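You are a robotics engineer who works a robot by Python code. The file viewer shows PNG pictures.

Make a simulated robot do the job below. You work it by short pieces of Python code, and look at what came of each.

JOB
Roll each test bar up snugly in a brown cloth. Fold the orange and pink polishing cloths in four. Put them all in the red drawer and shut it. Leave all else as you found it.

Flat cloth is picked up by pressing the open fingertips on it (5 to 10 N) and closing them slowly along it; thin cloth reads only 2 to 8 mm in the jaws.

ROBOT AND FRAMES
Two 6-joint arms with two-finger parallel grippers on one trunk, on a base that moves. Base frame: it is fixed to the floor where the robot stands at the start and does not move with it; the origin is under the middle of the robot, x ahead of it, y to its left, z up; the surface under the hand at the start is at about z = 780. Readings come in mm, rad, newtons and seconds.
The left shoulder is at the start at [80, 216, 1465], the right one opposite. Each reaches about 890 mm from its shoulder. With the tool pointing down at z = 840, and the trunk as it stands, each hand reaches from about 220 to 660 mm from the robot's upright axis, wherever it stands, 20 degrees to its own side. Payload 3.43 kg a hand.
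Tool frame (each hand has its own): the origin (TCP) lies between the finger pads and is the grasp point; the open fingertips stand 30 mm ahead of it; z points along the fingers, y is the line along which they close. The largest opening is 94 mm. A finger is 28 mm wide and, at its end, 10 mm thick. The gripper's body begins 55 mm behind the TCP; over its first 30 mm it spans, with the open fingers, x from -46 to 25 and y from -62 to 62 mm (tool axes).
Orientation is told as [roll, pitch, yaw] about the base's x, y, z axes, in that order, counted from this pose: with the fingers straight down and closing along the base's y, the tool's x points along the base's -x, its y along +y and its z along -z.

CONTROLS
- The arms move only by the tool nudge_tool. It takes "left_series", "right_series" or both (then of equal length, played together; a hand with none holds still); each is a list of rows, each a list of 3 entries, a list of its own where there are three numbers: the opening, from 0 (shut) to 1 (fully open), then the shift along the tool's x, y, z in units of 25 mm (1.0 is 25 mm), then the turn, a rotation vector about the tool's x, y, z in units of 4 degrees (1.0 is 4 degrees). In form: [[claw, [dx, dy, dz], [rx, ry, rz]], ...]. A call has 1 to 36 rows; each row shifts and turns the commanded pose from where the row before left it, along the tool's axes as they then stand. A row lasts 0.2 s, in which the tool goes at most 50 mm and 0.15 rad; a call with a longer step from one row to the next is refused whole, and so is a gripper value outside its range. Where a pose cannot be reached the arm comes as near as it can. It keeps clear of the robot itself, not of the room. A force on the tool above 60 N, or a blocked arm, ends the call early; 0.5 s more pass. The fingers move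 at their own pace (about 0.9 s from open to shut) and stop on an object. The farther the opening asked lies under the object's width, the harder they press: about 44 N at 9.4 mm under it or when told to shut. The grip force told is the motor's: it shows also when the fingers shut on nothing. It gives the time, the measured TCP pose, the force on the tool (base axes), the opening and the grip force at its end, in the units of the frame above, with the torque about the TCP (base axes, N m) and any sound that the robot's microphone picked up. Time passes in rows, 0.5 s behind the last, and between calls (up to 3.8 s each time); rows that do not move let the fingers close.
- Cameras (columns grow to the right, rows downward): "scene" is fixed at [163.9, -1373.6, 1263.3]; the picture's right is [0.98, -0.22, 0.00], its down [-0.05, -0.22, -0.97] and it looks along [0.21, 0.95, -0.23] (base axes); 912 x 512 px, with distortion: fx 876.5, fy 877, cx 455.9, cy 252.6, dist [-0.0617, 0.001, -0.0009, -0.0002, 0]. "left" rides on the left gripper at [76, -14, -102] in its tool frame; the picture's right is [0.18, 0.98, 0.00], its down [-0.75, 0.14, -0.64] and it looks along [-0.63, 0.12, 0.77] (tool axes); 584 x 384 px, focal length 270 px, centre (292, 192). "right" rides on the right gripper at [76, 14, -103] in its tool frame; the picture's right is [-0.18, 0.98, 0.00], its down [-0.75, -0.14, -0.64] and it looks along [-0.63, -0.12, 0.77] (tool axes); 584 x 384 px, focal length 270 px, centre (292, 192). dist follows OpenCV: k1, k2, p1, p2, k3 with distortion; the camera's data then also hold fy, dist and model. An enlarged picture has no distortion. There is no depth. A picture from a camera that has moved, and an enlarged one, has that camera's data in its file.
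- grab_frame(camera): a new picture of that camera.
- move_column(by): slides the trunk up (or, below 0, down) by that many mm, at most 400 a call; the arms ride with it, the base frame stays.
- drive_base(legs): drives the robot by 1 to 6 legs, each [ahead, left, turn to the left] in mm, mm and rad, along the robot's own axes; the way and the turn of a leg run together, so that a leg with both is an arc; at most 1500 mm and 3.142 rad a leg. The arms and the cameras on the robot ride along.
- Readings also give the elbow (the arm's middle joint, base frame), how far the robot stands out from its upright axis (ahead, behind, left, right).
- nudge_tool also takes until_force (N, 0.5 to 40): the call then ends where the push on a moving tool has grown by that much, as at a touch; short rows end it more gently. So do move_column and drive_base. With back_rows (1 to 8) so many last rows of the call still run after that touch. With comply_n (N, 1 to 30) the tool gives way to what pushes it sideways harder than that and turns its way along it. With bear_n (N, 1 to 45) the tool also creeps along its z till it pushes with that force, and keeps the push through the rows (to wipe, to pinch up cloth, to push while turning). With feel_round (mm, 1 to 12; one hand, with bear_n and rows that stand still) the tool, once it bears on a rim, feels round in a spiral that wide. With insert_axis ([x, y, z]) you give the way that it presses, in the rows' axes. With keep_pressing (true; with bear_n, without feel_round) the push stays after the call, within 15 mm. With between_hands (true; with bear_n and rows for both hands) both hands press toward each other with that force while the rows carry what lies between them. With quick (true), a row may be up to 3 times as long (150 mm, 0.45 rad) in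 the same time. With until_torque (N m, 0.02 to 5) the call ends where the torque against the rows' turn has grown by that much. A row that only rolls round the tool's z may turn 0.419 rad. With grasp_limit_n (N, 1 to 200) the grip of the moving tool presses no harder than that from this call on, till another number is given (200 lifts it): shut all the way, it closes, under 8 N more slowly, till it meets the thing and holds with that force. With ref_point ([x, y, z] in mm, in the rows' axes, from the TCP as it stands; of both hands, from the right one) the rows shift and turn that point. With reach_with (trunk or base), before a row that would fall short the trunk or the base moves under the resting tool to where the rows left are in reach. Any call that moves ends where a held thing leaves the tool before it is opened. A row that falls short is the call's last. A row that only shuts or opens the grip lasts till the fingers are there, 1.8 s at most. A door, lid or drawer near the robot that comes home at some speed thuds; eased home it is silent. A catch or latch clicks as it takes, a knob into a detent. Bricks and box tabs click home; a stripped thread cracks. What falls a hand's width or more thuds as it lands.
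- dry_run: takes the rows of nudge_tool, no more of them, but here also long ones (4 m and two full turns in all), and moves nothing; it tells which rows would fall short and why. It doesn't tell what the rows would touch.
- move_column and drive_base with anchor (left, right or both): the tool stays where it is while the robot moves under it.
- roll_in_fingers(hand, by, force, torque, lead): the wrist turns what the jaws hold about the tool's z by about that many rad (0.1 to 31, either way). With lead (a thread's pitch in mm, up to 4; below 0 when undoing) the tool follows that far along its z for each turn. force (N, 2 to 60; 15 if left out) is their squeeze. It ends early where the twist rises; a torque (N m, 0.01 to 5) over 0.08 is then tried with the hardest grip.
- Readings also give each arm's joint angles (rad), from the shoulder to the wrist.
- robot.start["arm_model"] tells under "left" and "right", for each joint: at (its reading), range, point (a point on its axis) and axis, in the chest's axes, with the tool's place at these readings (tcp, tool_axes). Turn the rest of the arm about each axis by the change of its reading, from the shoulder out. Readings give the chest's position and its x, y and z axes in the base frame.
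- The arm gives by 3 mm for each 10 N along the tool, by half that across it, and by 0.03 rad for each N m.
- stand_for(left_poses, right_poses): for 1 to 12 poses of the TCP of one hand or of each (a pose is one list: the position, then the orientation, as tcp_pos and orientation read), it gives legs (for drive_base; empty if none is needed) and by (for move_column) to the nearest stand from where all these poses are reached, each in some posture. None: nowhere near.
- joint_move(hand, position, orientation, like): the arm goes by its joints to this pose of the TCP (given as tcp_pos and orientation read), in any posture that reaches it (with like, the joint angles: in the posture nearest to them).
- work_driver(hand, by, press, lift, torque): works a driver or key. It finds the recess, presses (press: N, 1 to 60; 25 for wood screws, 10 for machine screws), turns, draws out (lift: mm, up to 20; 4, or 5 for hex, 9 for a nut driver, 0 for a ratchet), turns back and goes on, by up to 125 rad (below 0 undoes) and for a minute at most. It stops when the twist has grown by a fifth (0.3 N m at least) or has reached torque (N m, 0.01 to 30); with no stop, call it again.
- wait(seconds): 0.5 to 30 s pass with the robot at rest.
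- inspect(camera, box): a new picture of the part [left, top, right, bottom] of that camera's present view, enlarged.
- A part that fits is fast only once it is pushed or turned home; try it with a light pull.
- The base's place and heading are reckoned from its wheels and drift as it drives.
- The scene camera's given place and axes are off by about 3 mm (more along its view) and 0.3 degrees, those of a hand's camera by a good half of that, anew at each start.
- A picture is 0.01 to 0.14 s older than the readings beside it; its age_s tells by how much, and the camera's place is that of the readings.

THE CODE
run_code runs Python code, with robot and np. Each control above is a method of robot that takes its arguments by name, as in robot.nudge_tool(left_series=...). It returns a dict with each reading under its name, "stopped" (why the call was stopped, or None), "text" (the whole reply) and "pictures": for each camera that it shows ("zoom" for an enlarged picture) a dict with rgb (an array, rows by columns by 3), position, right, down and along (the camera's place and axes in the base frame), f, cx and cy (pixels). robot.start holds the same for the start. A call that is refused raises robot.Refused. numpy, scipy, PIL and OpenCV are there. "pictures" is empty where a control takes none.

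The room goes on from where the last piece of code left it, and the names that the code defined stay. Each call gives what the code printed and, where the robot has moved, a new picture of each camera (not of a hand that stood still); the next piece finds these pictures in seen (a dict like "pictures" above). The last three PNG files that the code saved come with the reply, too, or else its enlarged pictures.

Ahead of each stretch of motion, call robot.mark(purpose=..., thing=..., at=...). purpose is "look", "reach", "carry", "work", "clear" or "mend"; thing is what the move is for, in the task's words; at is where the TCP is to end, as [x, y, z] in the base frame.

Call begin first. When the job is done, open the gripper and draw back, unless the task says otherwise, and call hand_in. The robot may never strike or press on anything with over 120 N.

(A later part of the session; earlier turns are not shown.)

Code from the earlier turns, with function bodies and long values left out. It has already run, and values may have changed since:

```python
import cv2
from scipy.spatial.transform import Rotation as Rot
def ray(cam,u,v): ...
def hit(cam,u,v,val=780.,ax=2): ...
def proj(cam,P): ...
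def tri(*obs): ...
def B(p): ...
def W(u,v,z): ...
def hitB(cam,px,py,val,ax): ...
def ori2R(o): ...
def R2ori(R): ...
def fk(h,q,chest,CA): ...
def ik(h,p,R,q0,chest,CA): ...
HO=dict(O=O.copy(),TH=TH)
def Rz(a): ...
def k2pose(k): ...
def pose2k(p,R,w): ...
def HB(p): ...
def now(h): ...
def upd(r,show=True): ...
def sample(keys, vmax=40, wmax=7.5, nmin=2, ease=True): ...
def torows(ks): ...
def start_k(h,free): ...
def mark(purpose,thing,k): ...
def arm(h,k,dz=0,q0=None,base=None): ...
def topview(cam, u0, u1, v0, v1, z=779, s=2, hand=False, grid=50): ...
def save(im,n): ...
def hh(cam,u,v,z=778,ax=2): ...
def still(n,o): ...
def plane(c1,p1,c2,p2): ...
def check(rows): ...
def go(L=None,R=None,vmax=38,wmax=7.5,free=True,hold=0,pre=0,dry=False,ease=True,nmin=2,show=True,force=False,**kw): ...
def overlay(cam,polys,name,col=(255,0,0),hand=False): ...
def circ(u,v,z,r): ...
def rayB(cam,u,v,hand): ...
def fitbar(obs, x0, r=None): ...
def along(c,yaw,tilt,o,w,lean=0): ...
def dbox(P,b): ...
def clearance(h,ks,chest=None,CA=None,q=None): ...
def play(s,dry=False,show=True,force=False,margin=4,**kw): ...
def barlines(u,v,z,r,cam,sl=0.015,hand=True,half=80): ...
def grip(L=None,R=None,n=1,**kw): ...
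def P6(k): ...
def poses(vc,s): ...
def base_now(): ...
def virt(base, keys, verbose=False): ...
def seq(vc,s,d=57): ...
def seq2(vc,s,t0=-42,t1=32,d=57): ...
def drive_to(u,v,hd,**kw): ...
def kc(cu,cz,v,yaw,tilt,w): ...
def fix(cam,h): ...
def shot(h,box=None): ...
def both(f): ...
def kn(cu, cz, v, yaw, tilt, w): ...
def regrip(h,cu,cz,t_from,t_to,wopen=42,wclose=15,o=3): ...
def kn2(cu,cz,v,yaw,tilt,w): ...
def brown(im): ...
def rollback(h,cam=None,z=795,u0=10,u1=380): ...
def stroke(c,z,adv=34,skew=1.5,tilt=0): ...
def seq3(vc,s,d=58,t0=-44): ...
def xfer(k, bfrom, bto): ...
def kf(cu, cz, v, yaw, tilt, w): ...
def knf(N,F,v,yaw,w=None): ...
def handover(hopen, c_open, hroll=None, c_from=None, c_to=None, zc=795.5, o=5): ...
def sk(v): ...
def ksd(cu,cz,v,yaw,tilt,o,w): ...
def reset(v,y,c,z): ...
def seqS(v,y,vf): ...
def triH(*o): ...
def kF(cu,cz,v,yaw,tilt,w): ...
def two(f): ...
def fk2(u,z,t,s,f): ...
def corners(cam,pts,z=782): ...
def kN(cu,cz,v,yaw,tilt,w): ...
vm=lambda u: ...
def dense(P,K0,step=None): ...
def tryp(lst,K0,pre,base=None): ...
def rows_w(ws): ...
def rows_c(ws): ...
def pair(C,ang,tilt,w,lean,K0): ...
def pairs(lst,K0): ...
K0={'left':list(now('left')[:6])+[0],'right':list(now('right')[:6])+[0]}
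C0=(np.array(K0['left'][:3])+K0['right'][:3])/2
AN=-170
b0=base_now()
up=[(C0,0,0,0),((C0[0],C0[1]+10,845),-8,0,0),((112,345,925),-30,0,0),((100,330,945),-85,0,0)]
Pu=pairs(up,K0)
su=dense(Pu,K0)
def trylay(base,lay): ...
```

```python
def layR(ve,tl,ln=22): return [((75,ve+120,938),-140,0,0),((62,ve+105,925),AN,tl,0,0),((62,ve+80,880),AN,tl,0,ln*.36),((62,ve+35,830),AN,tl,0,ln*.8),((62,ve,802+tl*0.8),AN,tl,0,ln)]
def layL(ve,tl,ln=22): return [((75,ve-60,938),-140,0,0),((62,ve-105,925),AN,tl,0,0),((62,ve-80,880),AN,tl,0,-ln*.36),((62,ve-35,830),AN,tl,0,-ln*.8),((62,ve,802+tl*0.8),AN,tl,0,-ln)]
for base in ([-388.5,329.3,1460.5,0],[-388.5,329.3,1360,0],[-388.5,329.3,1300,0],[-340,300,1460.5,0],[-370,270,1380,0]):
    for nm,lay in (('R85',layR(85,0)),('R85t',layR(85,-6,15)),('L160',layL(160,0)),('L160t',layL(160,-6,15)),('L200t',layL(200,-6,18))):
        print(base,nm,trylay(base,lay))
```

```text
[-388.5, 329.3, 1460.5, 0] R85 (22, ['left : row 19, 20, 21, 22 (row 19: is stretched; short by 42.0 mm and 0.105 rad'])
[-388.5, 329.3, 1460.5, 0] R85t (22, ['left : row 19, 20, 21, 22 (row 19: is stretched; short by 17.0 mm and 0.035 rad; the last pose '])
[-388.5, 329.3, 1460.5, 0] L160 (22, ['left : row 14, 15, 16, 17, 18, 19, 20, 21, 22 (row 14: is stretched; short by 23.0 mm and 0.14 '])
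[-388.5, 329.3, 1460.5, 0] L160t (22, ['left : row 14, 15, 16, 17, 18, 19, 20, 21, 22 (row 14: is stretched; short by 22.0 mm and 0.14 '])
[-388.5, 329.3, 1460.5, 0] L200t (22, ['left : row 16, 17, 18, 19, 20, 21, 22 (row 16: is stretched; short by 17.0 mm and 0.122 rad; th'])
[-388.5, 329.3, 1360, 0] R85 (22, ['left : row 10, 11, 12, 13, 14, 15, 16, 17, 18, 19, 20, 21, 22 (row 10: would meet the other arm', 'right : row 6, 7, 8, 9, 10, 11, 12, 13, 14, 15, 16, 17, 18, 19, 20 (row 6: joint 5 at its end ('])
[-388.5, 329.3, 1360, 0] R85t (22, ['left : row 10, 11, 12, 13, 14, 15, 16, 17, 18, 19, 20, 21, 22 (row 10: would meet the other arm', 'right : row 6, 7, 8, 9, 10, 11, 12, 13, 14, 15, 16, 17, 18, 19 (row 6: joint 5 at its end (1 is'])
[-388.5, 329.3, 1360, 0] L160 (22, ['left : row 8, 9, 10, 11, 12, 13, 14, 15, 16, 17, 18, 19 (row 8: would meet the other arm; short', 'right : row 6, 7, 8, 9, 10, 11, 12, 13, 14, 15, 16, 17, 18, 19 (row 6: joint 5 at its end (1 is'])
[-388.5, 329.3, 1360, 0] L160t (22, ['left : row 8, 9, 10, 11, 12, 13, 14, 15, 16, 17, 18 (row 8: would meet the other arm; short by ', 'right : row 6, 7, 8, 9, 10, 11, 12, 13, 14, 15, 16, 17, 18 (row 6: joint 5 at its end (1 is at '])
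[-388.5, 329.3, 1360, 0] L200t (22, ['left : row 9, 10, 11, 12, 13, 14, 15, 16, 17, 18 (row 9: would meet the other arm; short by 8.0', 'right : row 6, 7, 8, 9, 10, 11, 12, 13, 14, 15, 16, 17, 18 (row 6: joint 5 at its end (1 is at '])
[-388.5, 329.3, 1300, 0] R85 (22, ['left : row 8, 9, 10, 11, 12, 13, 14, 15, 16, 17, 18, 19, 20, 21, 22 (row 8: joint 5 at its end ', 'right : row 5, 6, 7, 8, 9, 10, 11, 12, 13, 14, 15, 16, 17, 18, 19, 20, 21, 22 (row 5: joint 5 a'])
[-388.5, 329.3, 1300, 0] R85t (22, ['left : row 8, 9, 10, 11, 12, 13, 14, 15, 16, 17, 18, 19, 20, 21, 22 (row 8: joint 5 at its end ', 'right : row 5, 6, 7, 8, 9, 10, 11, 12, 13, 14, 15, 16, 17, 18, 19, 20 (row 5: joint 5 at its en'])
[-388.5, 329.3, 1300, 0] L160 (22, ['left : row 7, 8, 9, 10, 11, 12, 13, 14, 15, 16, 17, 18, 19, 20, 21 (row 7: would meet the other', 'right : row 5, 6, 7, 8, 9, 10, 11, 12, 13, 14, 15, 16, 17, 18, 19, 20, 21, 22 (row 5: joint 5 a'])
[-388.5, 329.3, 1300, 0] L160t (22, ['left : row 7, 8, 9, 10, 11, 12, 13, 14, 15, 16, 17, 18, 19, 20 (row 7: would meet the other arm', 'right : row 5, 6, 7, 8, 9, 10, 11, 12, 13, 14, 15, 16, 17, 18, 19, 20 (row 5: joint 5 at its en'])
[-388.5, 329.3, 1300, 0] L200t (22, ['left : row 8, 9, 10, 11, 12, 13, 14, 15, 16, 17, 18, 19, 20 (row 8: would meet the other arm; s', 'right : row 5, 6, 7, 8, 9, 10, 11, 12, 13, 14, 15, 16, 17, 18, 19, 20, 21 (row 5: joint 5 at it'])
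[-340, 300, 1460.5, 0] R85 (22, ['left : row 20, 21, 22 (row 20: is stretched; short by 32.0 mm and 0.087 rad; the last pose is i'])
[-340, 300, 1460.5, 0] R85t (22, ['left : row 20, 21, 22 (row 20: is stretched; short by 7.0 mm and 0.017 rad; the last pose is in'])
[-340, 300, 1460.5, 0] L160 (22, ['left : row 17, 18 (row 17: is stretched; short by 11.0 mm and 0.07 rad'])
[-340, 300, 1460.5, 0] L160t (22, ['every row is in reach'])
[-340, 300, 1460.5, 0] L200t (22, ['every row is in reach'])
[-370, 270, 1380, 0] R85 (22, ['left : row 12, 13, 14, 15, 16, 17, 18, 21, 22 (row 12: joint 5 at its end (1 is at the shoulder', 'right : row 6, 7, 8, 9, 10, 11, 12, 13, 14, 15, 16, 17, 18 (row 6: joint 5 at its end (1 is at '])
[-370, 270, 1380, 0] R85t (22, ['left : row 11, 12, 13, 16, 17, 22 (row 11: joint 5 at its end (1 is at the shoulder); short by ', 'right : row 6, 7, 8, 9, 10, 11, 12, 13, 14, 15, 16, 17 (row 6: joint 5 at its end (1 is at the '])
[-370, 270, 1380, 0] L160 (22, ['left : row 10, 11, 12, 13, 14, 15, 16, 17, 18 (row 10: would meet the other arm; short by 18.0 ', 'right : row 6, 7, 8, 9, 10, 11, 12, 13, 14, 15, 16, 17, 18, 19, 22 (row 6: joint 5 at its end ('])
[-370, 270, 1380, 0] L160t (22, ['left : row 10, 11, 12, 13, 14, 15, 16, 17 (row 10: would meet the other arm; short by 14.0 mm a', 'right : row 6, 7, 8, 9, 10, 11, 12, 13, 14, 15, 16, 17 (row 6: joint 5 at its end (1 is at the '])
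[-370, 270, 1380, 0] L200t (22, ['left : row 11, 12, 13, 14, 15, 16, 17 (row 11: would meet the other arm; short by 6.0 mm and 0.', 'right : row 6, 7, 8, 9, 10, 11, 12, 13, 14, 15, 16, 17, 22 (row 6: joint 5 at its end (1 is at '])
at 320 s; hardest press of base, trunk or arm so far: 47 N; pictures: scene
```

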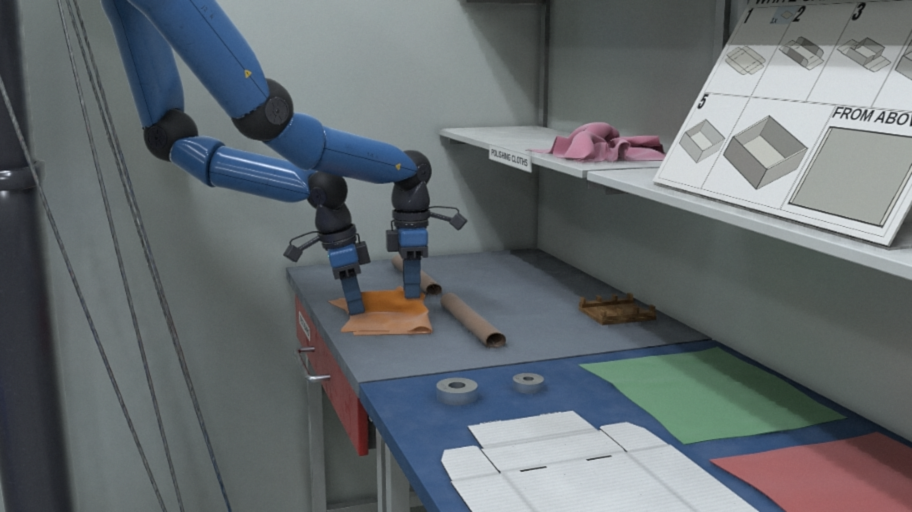

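```python
for base in ([-345,290,1460.5,0],[-355,280,1460.5,0],[-360,260,1460.5,0],[-370,260,1460.5,0]):
    for nm,lay in (('L150t',layL(150,-6,15)),('L150',layL(150,-3,20)),('L170',layL(170,-3,20))):
        print(base,nm,trylay(base,lay))
    sh={'left':[[60,330,950,-90,-25,0,60],[200,260,1100,-90,-40,0,60],[300,245,1130,-90,-45,0,60],kF(400,1080,245,-90,-45,66),kF(352,1080,245,-90,-45,66),[300,260,1120,-90,-40,0,0],[215,300,1150,-90,-30,0,0]],
        'right':[[60,100,950,90,-25,0,60],[200,102,1100,90,-40,0,60],[300,102,1130,90,-45,0,60],kF(400,1080,102,90,-45,66),kF(352,1080,102,90,-45,66),[300,100,1120,90,-40,0,0],[215,100,1150,90,-30,0,0]]}
    print('   shelf',virt(base,sh))
```

```text
[-345, 290, 1460.5, 0] L150t (22, ['every row is in reach'])
[-345, 290, 1460.5, 0] L150 (22, ['left : row 17, 18 (row 17: is stretched; short by 6.0 mm and 0.035 rad'])
[-345, 290, 1460.5, 0] L170 (22, ['every row is in reach'])
   shelf ['every row is in reach']
[-355, 280, 1460.5, 0] L150t (22, ['every row is in reach'])
[-355, 280, 1460.5, 0] L150 (22, ['left : row 17, 18 (row 17: is stretched; short by 6.0 mm and 0.035 rad'])
[-355, 280, 1460.5, 0] L170 (22, ['every row is in reach'])
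   shelf ['every row is in reach']
[-360, 260, 1460.5, 0] L150t (22, ['every row is in reach'])
[-360, 260, 1460.5, 0] L150 (22, ['every row is in reach'])
[-360, 260, 1460.5, 0] L170 (22, ['right : row 22 (row 22: would meet the other arm; short by 12.0 mm and 0.017 rad'])
   shelf ['every row is in reach']
[-370, 260, 1460.5, 0] L150t (22, ['every row is in reach'])
[-370, 260, 1460.5, 0] L150 (22, ['every row is in reach'])
[-370, 260, 1460.5, 0] L170 (22, ['every row is in reach'])
   shelf ['every row is in reach']
at 320 s; hardest press of base, trunk or arm so far: 47 N; pictures: scene
```

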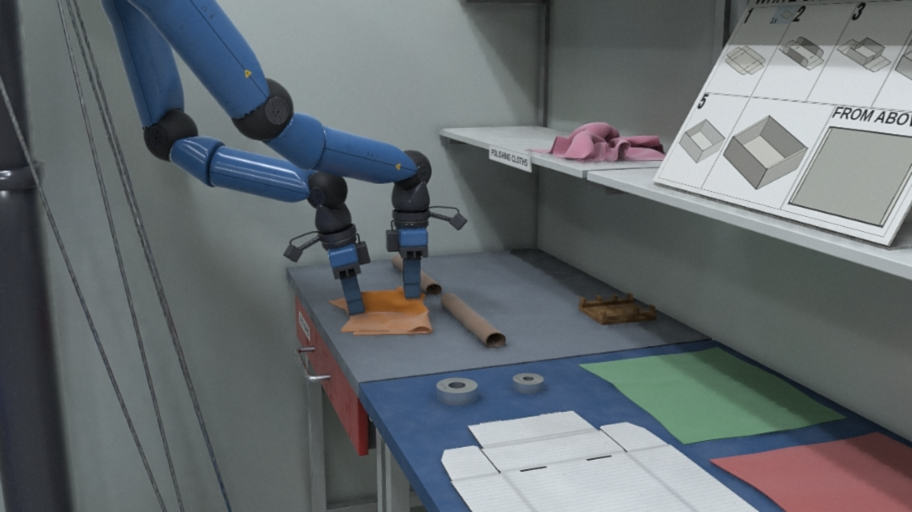

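```python
mark('work','orange polishing cloth',pairs([up[-1]],K0)['L'][0])
r=go(**pairs(up[1:],K0),vmax=[22,30,34],wmax=6.5)
z=shot('scene',[280,150,480,350]); save(z['rgb'],'z')
```

```text
t 323.9 stopped: None chest z 1460.5
  left [104.5 381.6 929.7 -92.8  -0.8 -12.    6.7] F [ 0.3  0.7 -0.1] grip 19.0
  right [ 95.3 278.7 957.4  86.8   0.2   0.2   2.2] F [0.4 1.9 2.4] grip 19.3
at 324 s; hardest press of base, trunk or arm so far: 47 N; pictures: scene, right, left, z.png
```

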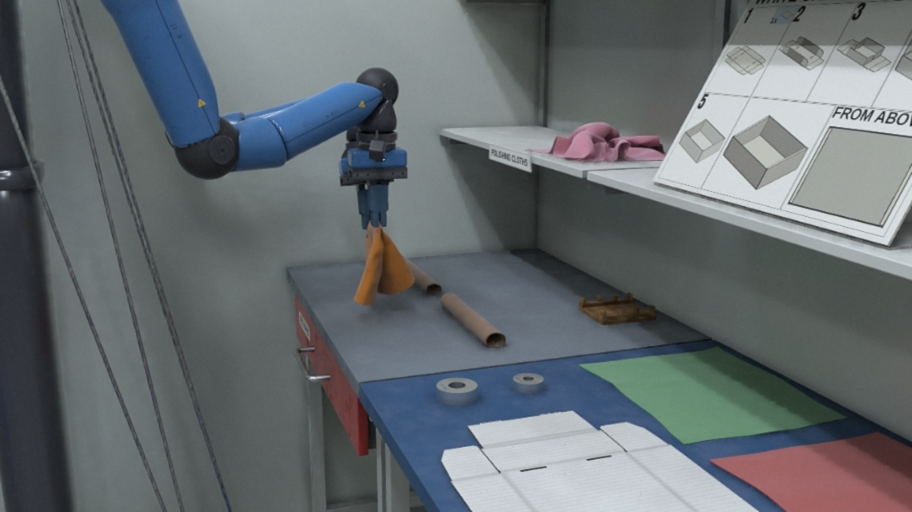

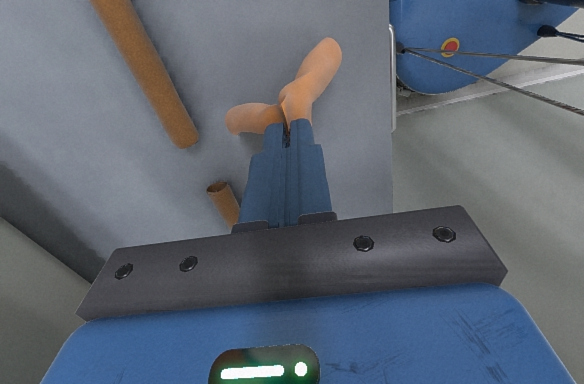

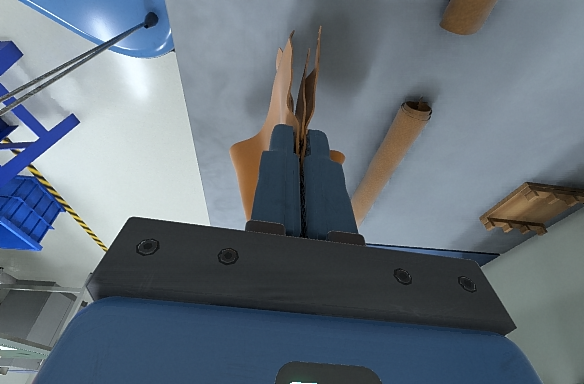

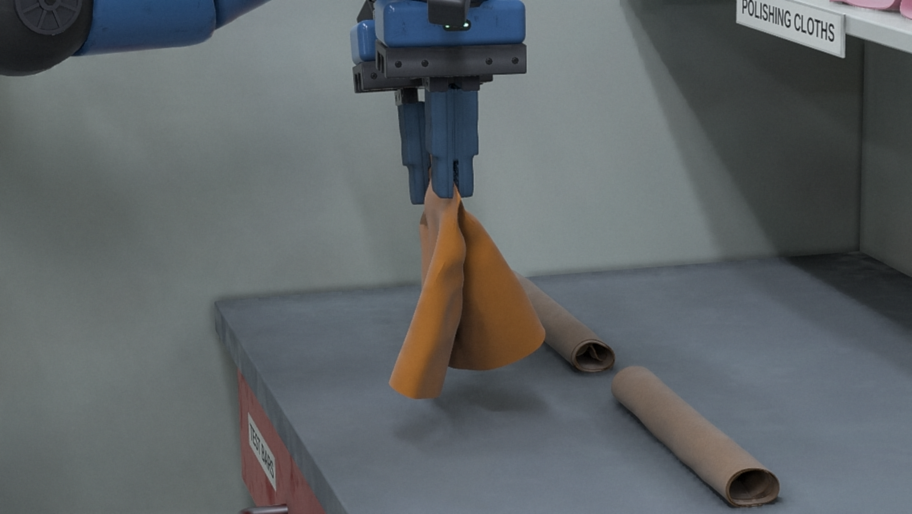

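```python
zr=shot('right',[190,10,410,170]); save(cv2.resize(zr['rgb'],None,fx=1.6,fy=1.6,interpolation=cv2.INTER_CUBIC),'zr')
zl=shot('left',[190,10,430,240]); save(cv2.resize(zl['rgb'],None,fx=1.6,fy=1.6,interpolation=cv2.INTER_CUBIC),'zl')
z=shot('scene',[310,205,470,315]); save(z['rgb'],'z')
```

```text
at 325 s; hardest press of base, trunk or arm so far: 47 N; pictures: zr.png, zl.png, z.png
```

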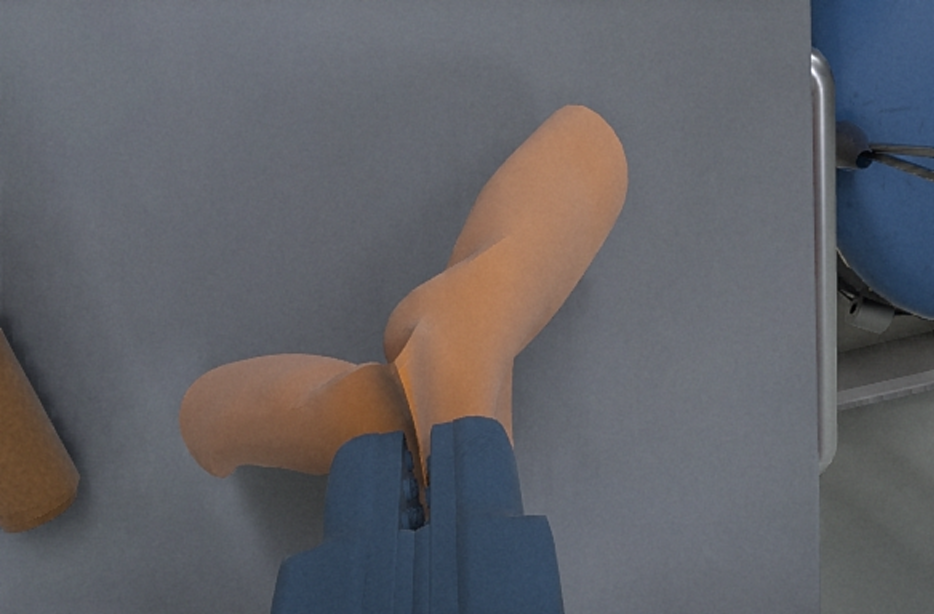

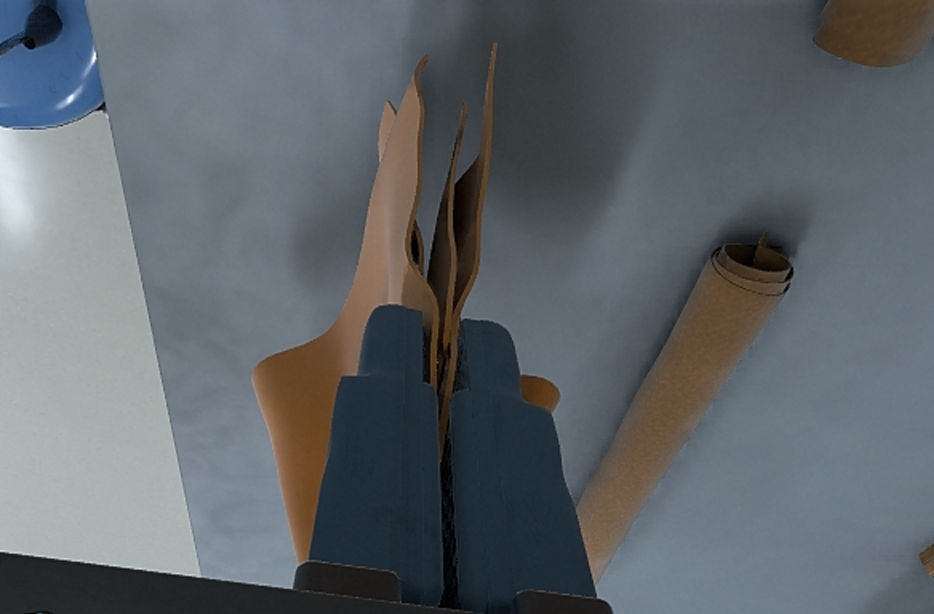

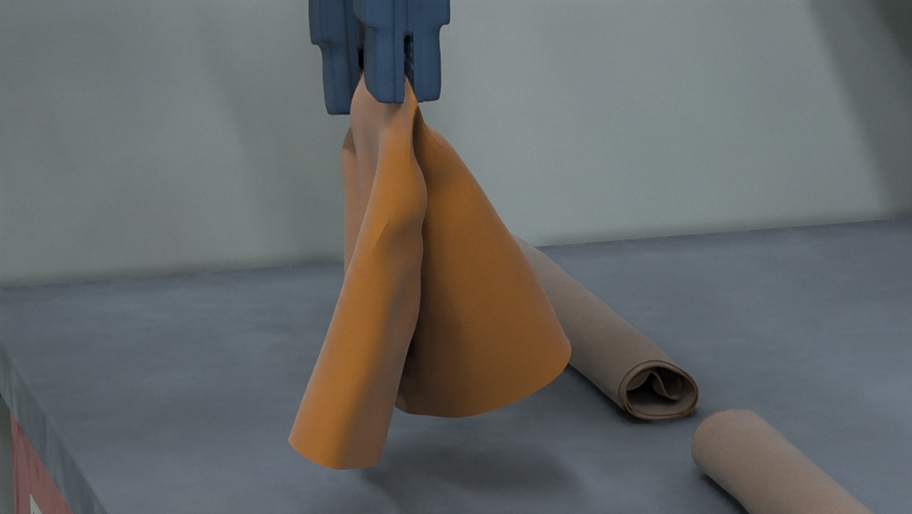

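```python
mark('carry','orange polishing cloth',[122,312,930,-93,0,-12,0])
r=drive_to(-370,260,0)
b0=base_now()
c=(now('left')[:3]+now('right')[:3])/2; print(c)
def lay_try(lst):
    P=pairs(lst,K0); return go(**P,vmax=34,wmax=7,dry=True)
lay1=[((90,150,940),-110,-4,0,0),((48,45,925),-128,-7,0,0)]
lay2=[((52,48,900),-130,-7,0,0),((68,72,885),-142,-7,0,-4),((72,105,855),-160,-7,0,-10),((66,140,820),-168,-7,0,-15),((62,162,797),-170,-7,0,-18)]
s=lay_try(lay1+lay2)
for k in (pairs(lay1+lay2,K0)['L'],pairs(lay1+lay2,K0)['R']): print(np.round(k))
```

```text
leg [ 17.8 -70.2] -0.0017193099543089813
t 326.3 stopped: None chest z 1460.4
  left [124.4 305.4 929.8 -92.9  -0.7 -11.9   6.7] F [-1.   2.5 -0.2] grip 18.8
  right [114.4 202.7 956.5  86.6   0.3   0.4   2.2] F [0.4 1.9 0.9] grip 19.8
base [-368.1  254.3 1460.4   -0.1]
[119.4 254.1 943.2]
left clearance [(66.8, ('body', 'bench'), 16), (99.6, ('wrist', 'bench'), 16), (105.1, ('cam', 'bench'), 16)] ikerr 0.0 q_end [-0.5, 0.47, 0.0, 0.76, 0.38, -1.16, -2.77]
right clearance [(84.7, ('body', 'bench'), 16), (113.8, ('wrist', 'bench'), 16), (142.1, ('cam', 'bench'), 16)] ikerr 0.0 q_end [-0.63, -0.04, 0.0, 1.51, -0.33, -1.55, 0.6]
rows 17 reach ok
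[[ 117.  194.  929. -118.    0.  -11.    0.]
 [  87.   79.  917. -137.    1.  -10.    0.]
 [  93.   81.  892. -139.    1.   -9.    0.]
 [ 114.   95.  876. -150.    3.  -11.    0.]
 [ 124.  112.  847. -168.    5.  -14.    0.]
 [ 118.  140.  813. -176.    5.  -17.    0.]
 [ 114.  160.  791. -178.    5.  -20.    0.]]
[[ 63. 106. 951.  61.  -4.   0.   0.]
 [  9.  11. 933.  43.  -7.   0.   0.]
 [ 11.  15. 908.  41.  -7.   0.   0.]
 [ 22.  49. 894.  29.  -7.  -4.   0.]
 [ 20.  98. 863.  11.  -7. -10.   0.]
 [ 14. 140. 827.   3.  -7. -15.   0.]
 [ 10. 164. 803.   1.  -7. -18.   0.]]
at 327 s; hardest press of base, trunk or arm so far: 47 N; pictures: scene, right, left
```

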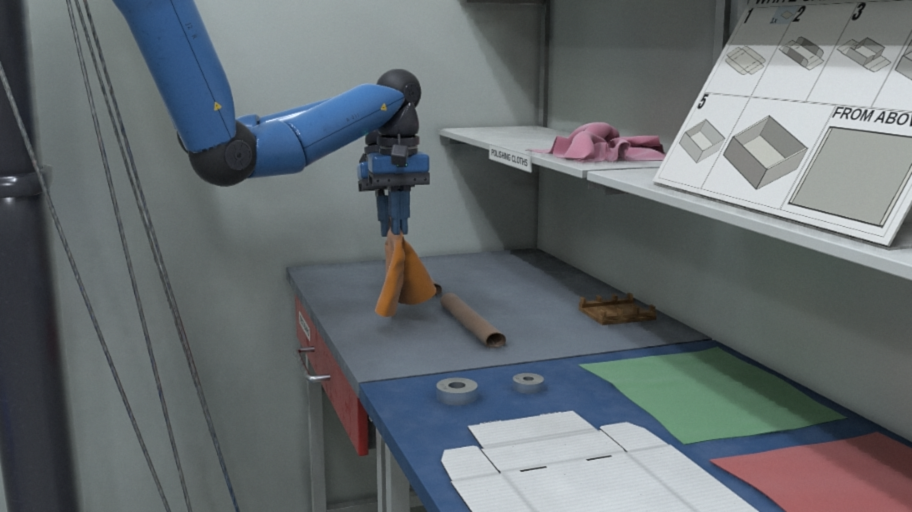

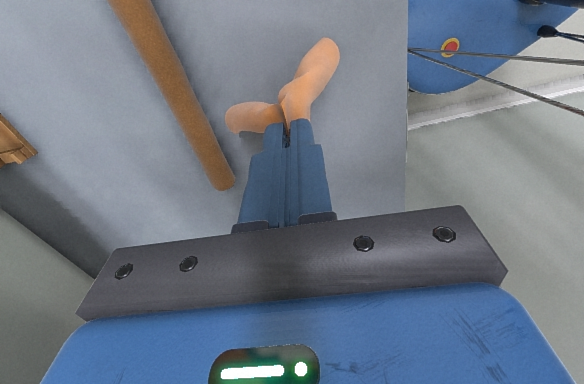

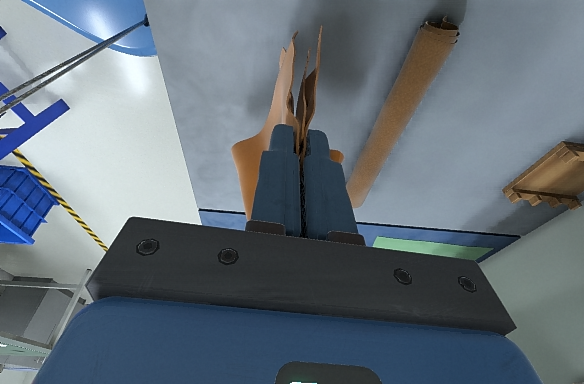

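```python
ps=shot('scene')
print('rings',hitB(ps,457,392,790,2),hitB(ps,528,384,790,2),'wing bottom',hitB(ps,388,316,190,1))
lay1=[((95,160,942),-105,-3,0,0),((52,62,928),-128,-8,0,0)]
mark('carry','orange polishing cloth',pairs(lay1,K0)['L'][-1])
r=go(**pairs(lay1,K0),vmax=32,wmax=6)
z=shot('scene',[290,215,490,375]); save(z['rgb'],'z')
zr=shot('right',[170,0,430,190]); save(cv2.resize(zr['rgb'],None,fx=1.4,fy=1.4,interpolation=cv2.INTER_CUBIC),'zr')
```

```text
rings [ 116.5 -106.9  790. ] [ 223.  -111.4  790. ] wing bottom [ 93. 190. 816.]
t 329.6 stopped: None chest z 1460.5
  left [  90.7   99.4  921.9 -136.7   -0.4   -9.7    6.7] F [-0.1  2.  -1.1] grip 19.7
  right [ 11.8  31.4 937.   43.5  -7.7   0.1   2.2] F [-2.1  1.2  1. ] grip 20.0
at 330 s; hardest press of base, trunk or arm so far: 47 N; pictures: scene, right, left, z.png, zr.png
```

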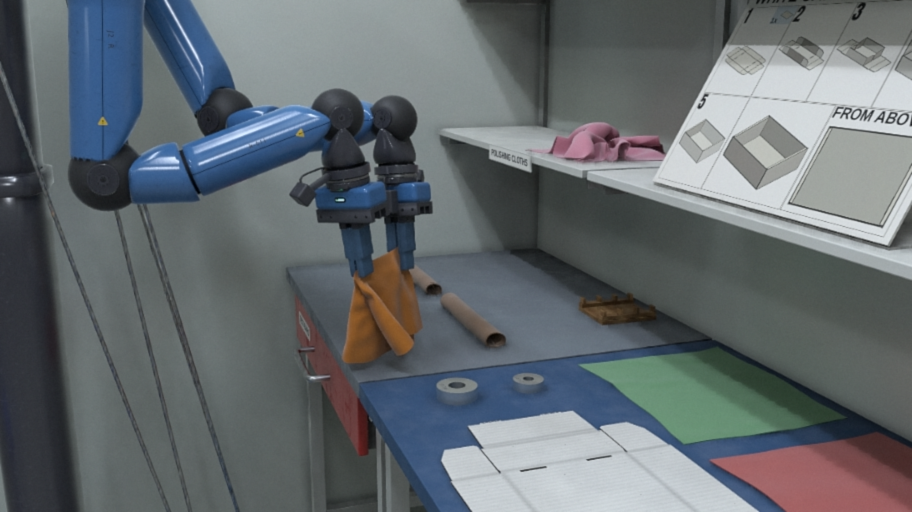

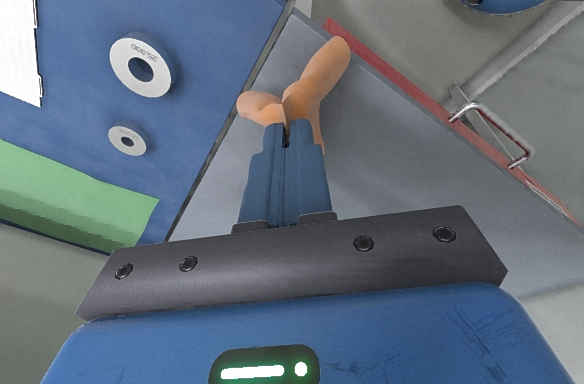

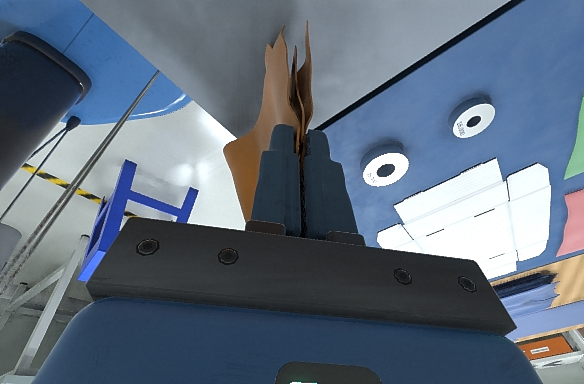

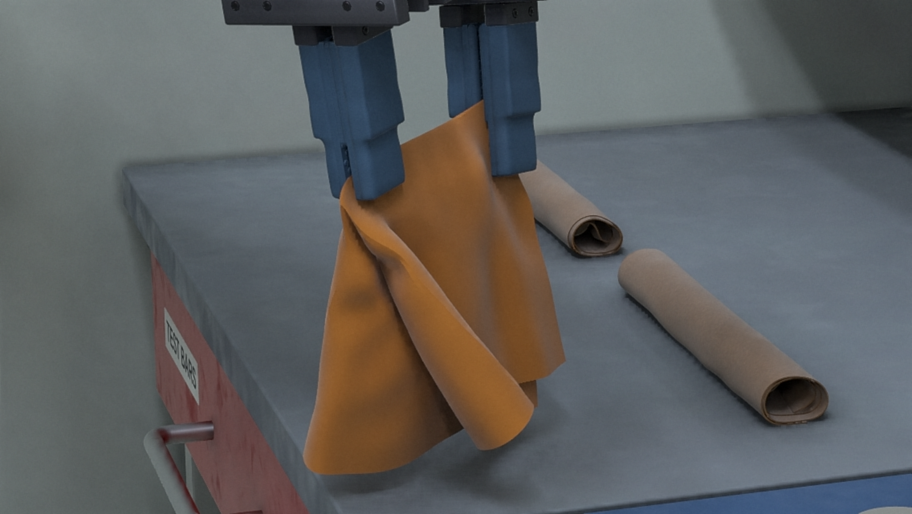

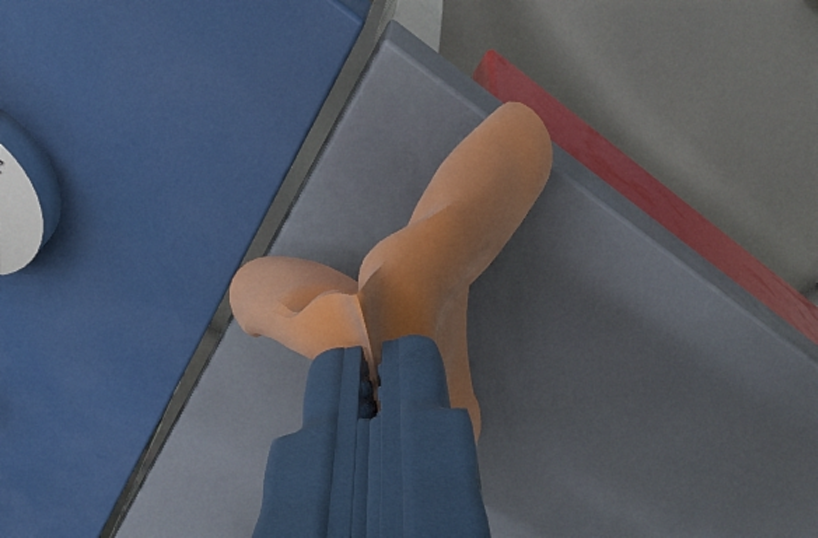

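```python
lay2=[((57,69,906),-130,-8,0,0),((76,95,886),-138,-8,0,-4),((82,125,860),-153,-8,0,-10),((72,158,826),-166,-8,0,-15),((62,182,800),-170,-7,0,-18)]
P=pairs(lay2,K0)
go(**P,vmax=22,wmax=6,dry=True)
mark('work','orange polishing cloth',P['L'][-1])
r=go(**P,vmax=22,wmax=6)
z=shot('scene',[290,245,490,395]); save(z['rgb'],'z')
pl=shot('left'); pr=shot('right')
save(topview(pr,-60,200,0,260,z=785,s=3,hand=True,grid=20),'t');save(topview(pl,-60,200,0,260,z=785,s=3,hand=True,grid=20),'t2')
```

```text
left clearance [(69.8, ('body', 'bench'), 11), (102.6, ('wrist', 'bench'), 11), (108.1, ('cam', 'bench'), 11)] ikerr 0.0 q_end [-0.47, 0.43, 0.0, 0.83, 0.38, -1.2, -2.78]
right clearance [(87.6, ('body', 'bench'), 11), (116.8, ('wrist', 'bench'), 11), (144.7, ('cam', 'bench'), 11)] ikerr 0.0 q_end [-0.66, -0.02, 0.0, 1.48, -0.32, -1.56, 0.63]
rows 12 reach ok
t 333.2 stopped: None chest z 1460.5
  left [ 114.1  179.5  793.3 -177.9    5.2  -19.7    6.7] F [-0.4 -0.3  1.1] grip 19.2
  right [  9.9 184.4 806.2   1.1  -7.2 -18.    2.2] F [-0.4 -0.1  3.8] grip 20.0
at 333 s; hardest press of base, trunk or arm so far: 47 N; pictures: scene, right, left, z.png, t.png, t2.png
```

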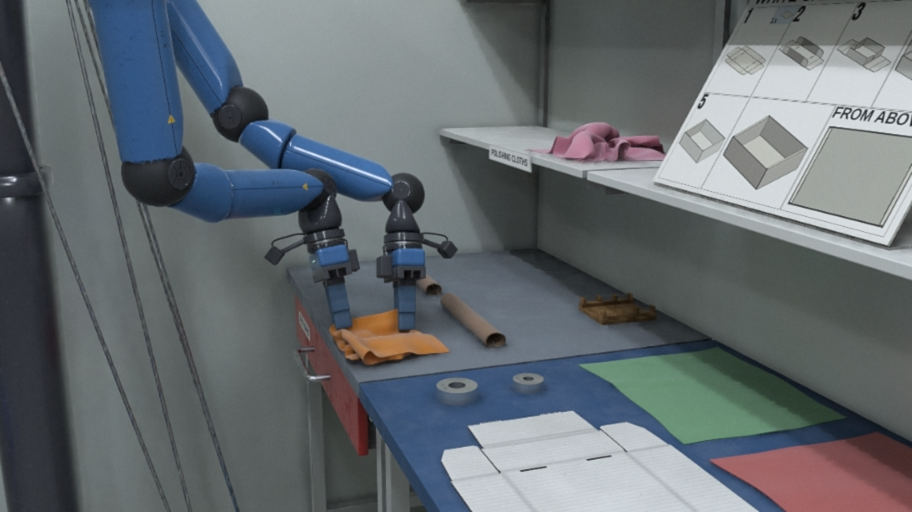

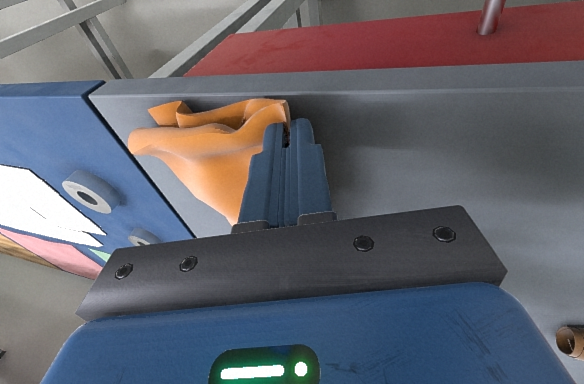

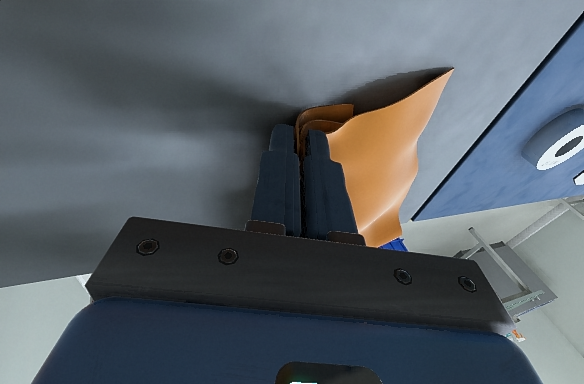

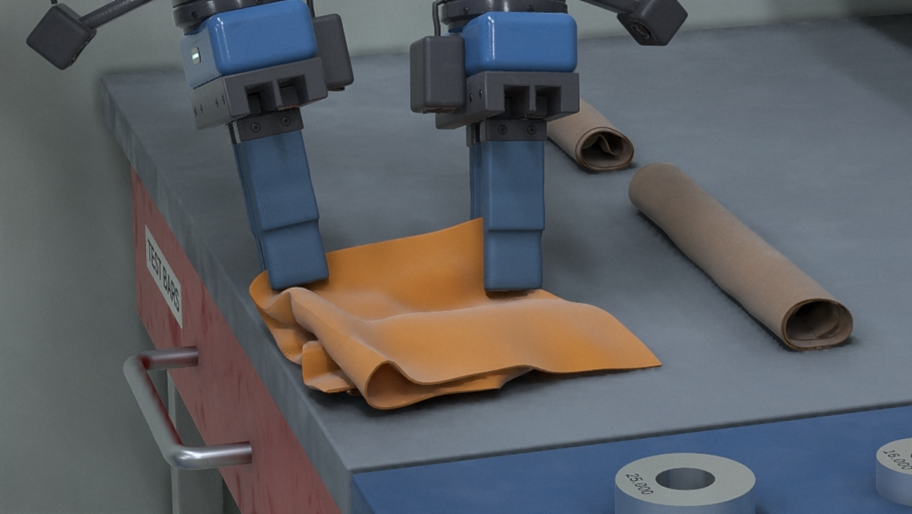

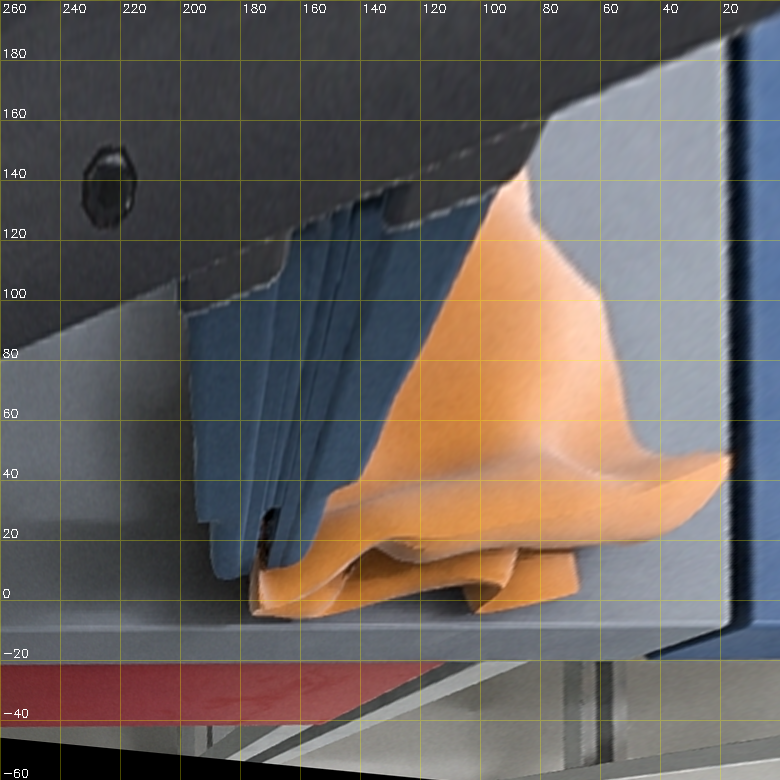

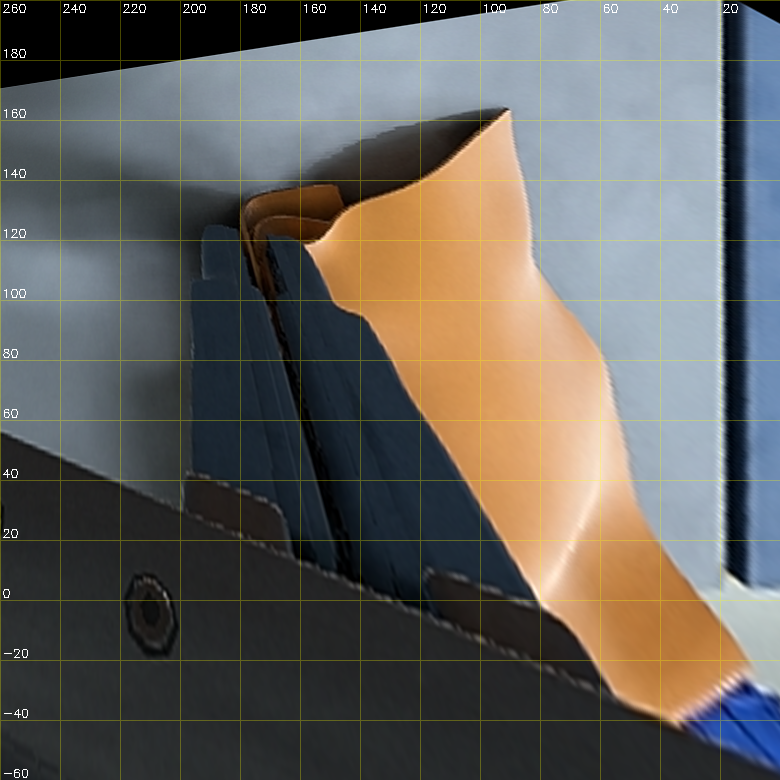

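```python
zr=shot('right',[120,70,330,190]); save(cv2.resize(zr['rgb'],None,fx=2,fy=2,interpolation=cv2.INTER_CUBIC),'zr')
z=shot('scene',[320,305,420,370]); save(z['rgb'],'z')
zl=shot('left',[270,50,470,260]); save(cv2.resize(zl['rgb'],None,fx=2,fy=2,interpolation=cv2.INTER_CUBIC),'zl')
```

```text
at 333 s; hardest press of base, trunk or arm so far: 47 N; pictures: zr.png, z.png, zl.png
```

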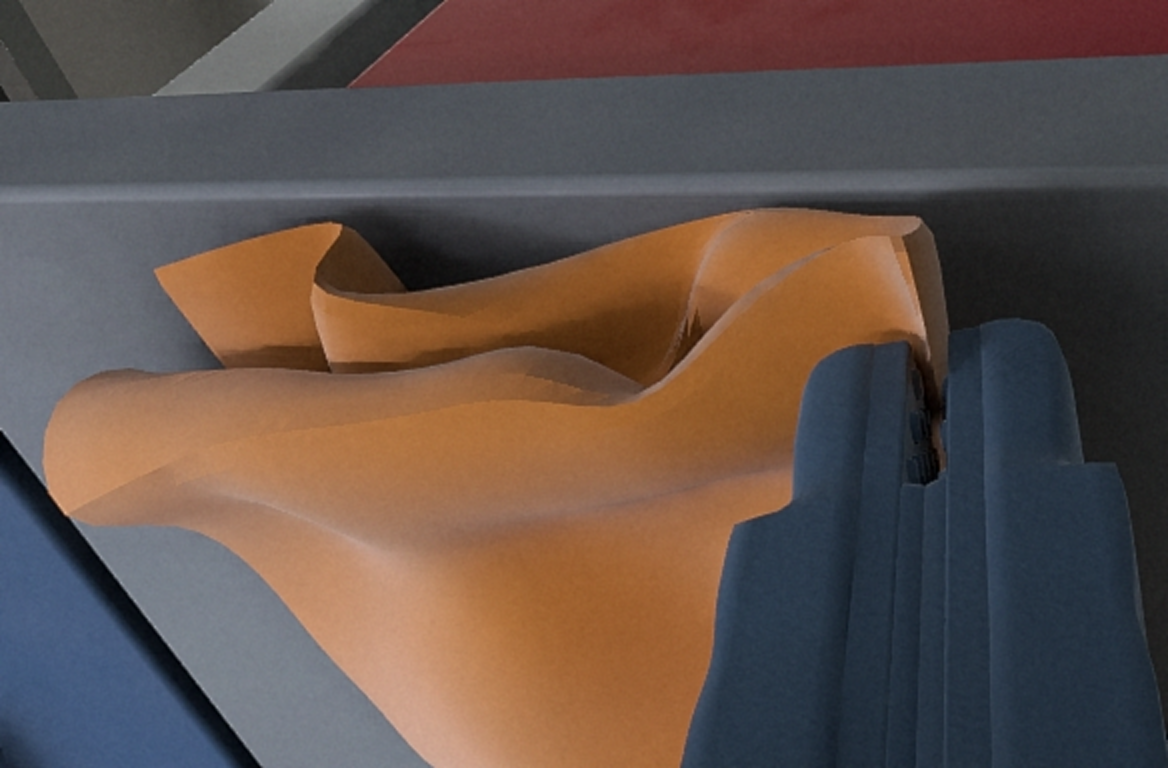

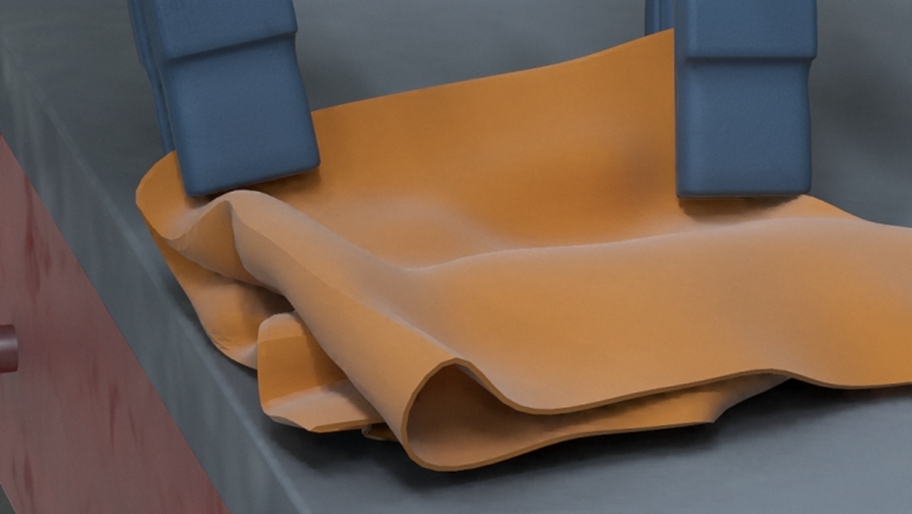

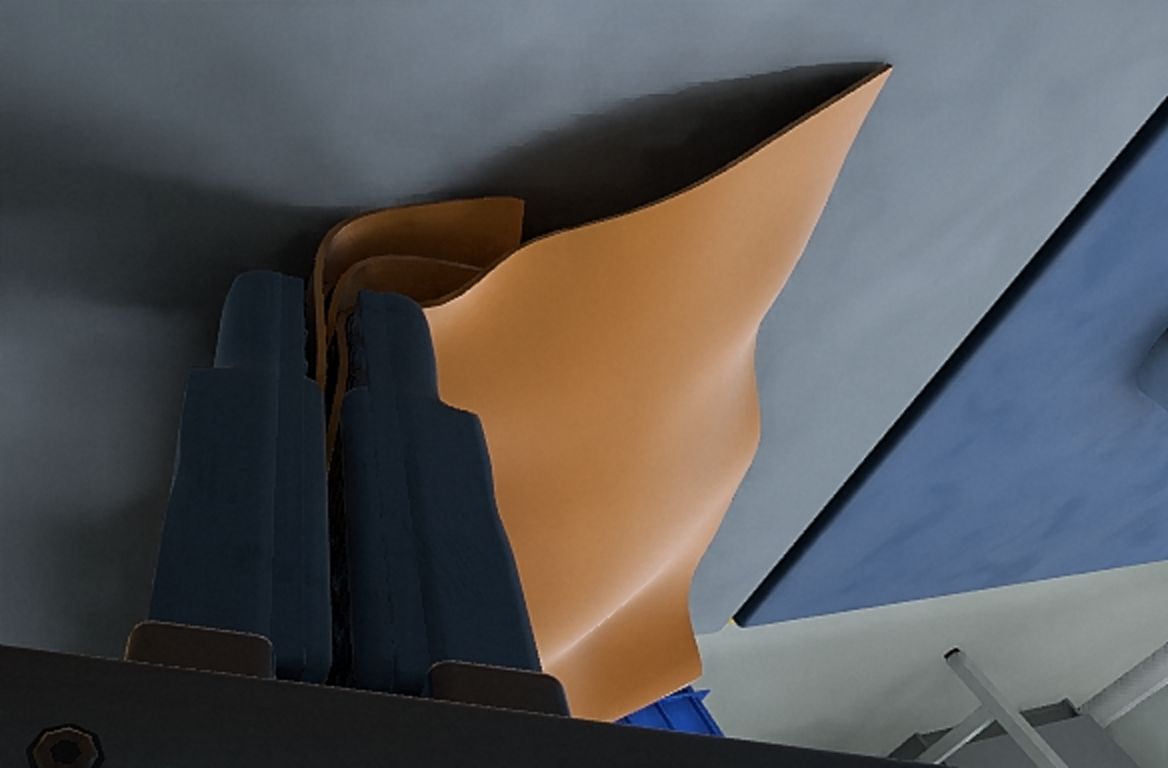

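```python
def rotT(T,rel,a):
    c,s_=np.cos(np.radians(a)),np.sin(np.radians(a)); return (T[0]+c*rel[0]-s_*rel[1],T[1]+s_*rel[0]+c*rel[1])
def swing(T0,T1,rel,z,a0,a1,lean_fwd,n=4,side=0):
    out=[]
    for i in range(1,n+1):
        f=i/n; a=(a1-a0)*f; T=np.array(T0)*(1-f)+np.array(T1)*f; p=rotT(T,rel,a); h=np.radians(a); lf=lean_fwd if np.isscalar(lean_fwd) else lean_fwd[0]*(1-f)+lean_fwd[1]*f
        # lean toward the heading, and first-fold side lower by 'side'
        out.append(((p[0],p[1],z),a0+a,lf*np.cos(h)+side*np.sin(h),0,-lf*np.sin(h)+side*np.cos(h)))
    return out
for VC_ in (272,310,340):
  for lf in (12,5):
    lift=[((60,186,860),-160,-6,0,-6),((45,225,935),-125,0,0,3),((-30,VC_,938),-92,8,0,7),((-68,VC_,905),-90,12,0,7)]
    sw=[((-45,VC_,872),-90,14,0,7),((20,VC_,835),-88,15,0,7),((105,VC_,802),-84,12,0,7)]
    rot=swing((0,VC_-77),(-18,VC_-77),(105,77),802,-84,-170,(12,lf),side=7)
    P=pairs(lift+sw+rot,K0); s=sample({'left':[now('left')]+P['L'],'right':[now('right')]+P['R']},48,8,2,False)
    idx=np.unique(np.round(np.linspace(0,len(s['left'])-1,36)).astype(int))[1:]
    print(VC_,lf,len(s['left']),np.round(rot[-1][0]),[x[:130] for x in virt(base_now(),{h:list(s[h][idx]) for h in s})])
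```

```text
272 12 34 [ 66.  96. 802.] ['left hand would fall short: row 24, 25, 26, 27, 28, 29, 30, 31, 32, 33 (row 24: the arm is stretched; short by 4.0 mm and 0.017 ra']
272 5 34 [ 66.  96. 802.] ['left hand would fall short: row 25, 26, 27, 28, 29, 30, 31, 32, 33 (row 25: the arm is stretched; short by 9.0 mm and 0.052 rad; t']
310 12 34 [ 66. 134. 802.] ['left hand would fall short: row 26, 27, 28, 29, 30, 31, 32, 33 (row 26: the arm is stretched; short by 20.0 mm and 0.122 rad; the ']
310 5 34 [ 66. 134. 802.] ['left hand would fall short: row 27, 28, 29, 30, 31, 32, 33 (row 27: the arm is stretched; short by 16.0 mm and 0.087 rad; the last']
340 12 34 [ 66. 164. 802.] ['left hand would fall short: row 27, 28, 29, 30, 31, 32, 33 (row 27: the arm is stretched; short by 15.0 mm and 0.087 rad; the last']
340 5 34 [ 66. 164. 802.] ['left hand would fall short: row 29, 30, 32 (row 29: the arm is stretched; short by 8.0 mm and 0.035 rad; the last pose is in reach']
at 333 s; hardest press of base, trunk or arm so far: 47 N; pictures: scene
```

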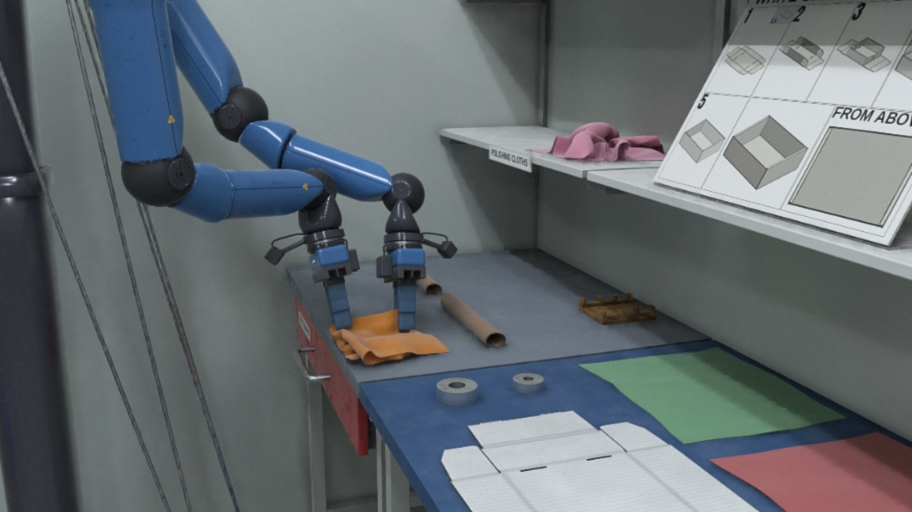

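```python
VC_=305
lift=[((60,184,860),-160,-6,0,-6),((45,225,935),-125,0,0,3),((-25,VC_-8,938),-95,8,0,7),((-68,VC_,915),-92,12,0,7)]
P=pairs(lift,K0)
mark('mend','orange polishing cloth',P['L'][-1])
r=go(**P,vmax=30,wmax=6.5)
z=shot('scene',[230,190,430,350]); save(z['rgb'],'z')
zr=shot('right',[170,0,430,190]); save(cv2.resize(zr['rgb'],None,fx=1.4,fy=1.4,interpolation=cv2.INTER_CUBIC),'zr')
zl=shot('left',[170,0,430,190]); save(cv2.resize(zl['rgb'],None,fx=1.4,fy=1.4,interpolation=cv2.INTER_CUBIC),'zl')
```

```text
t 336.8 stopped: None chest z 1460.5
  left [-61.4 357.8 904.6 -97.4  12.1  -5.8   6.6] F [ 0.8 -1.5  0.8] grip 19.0
  right [-75.5 252.5 924.4  79.5  12.4   7.5   2.2] F [-0.4  3.5  0.8] grip 20.1
at 338 s; hardest press of base, trunk or arm so far: 47 N; pictures: scene, right, left, z.png, zr.png, zl.png
```

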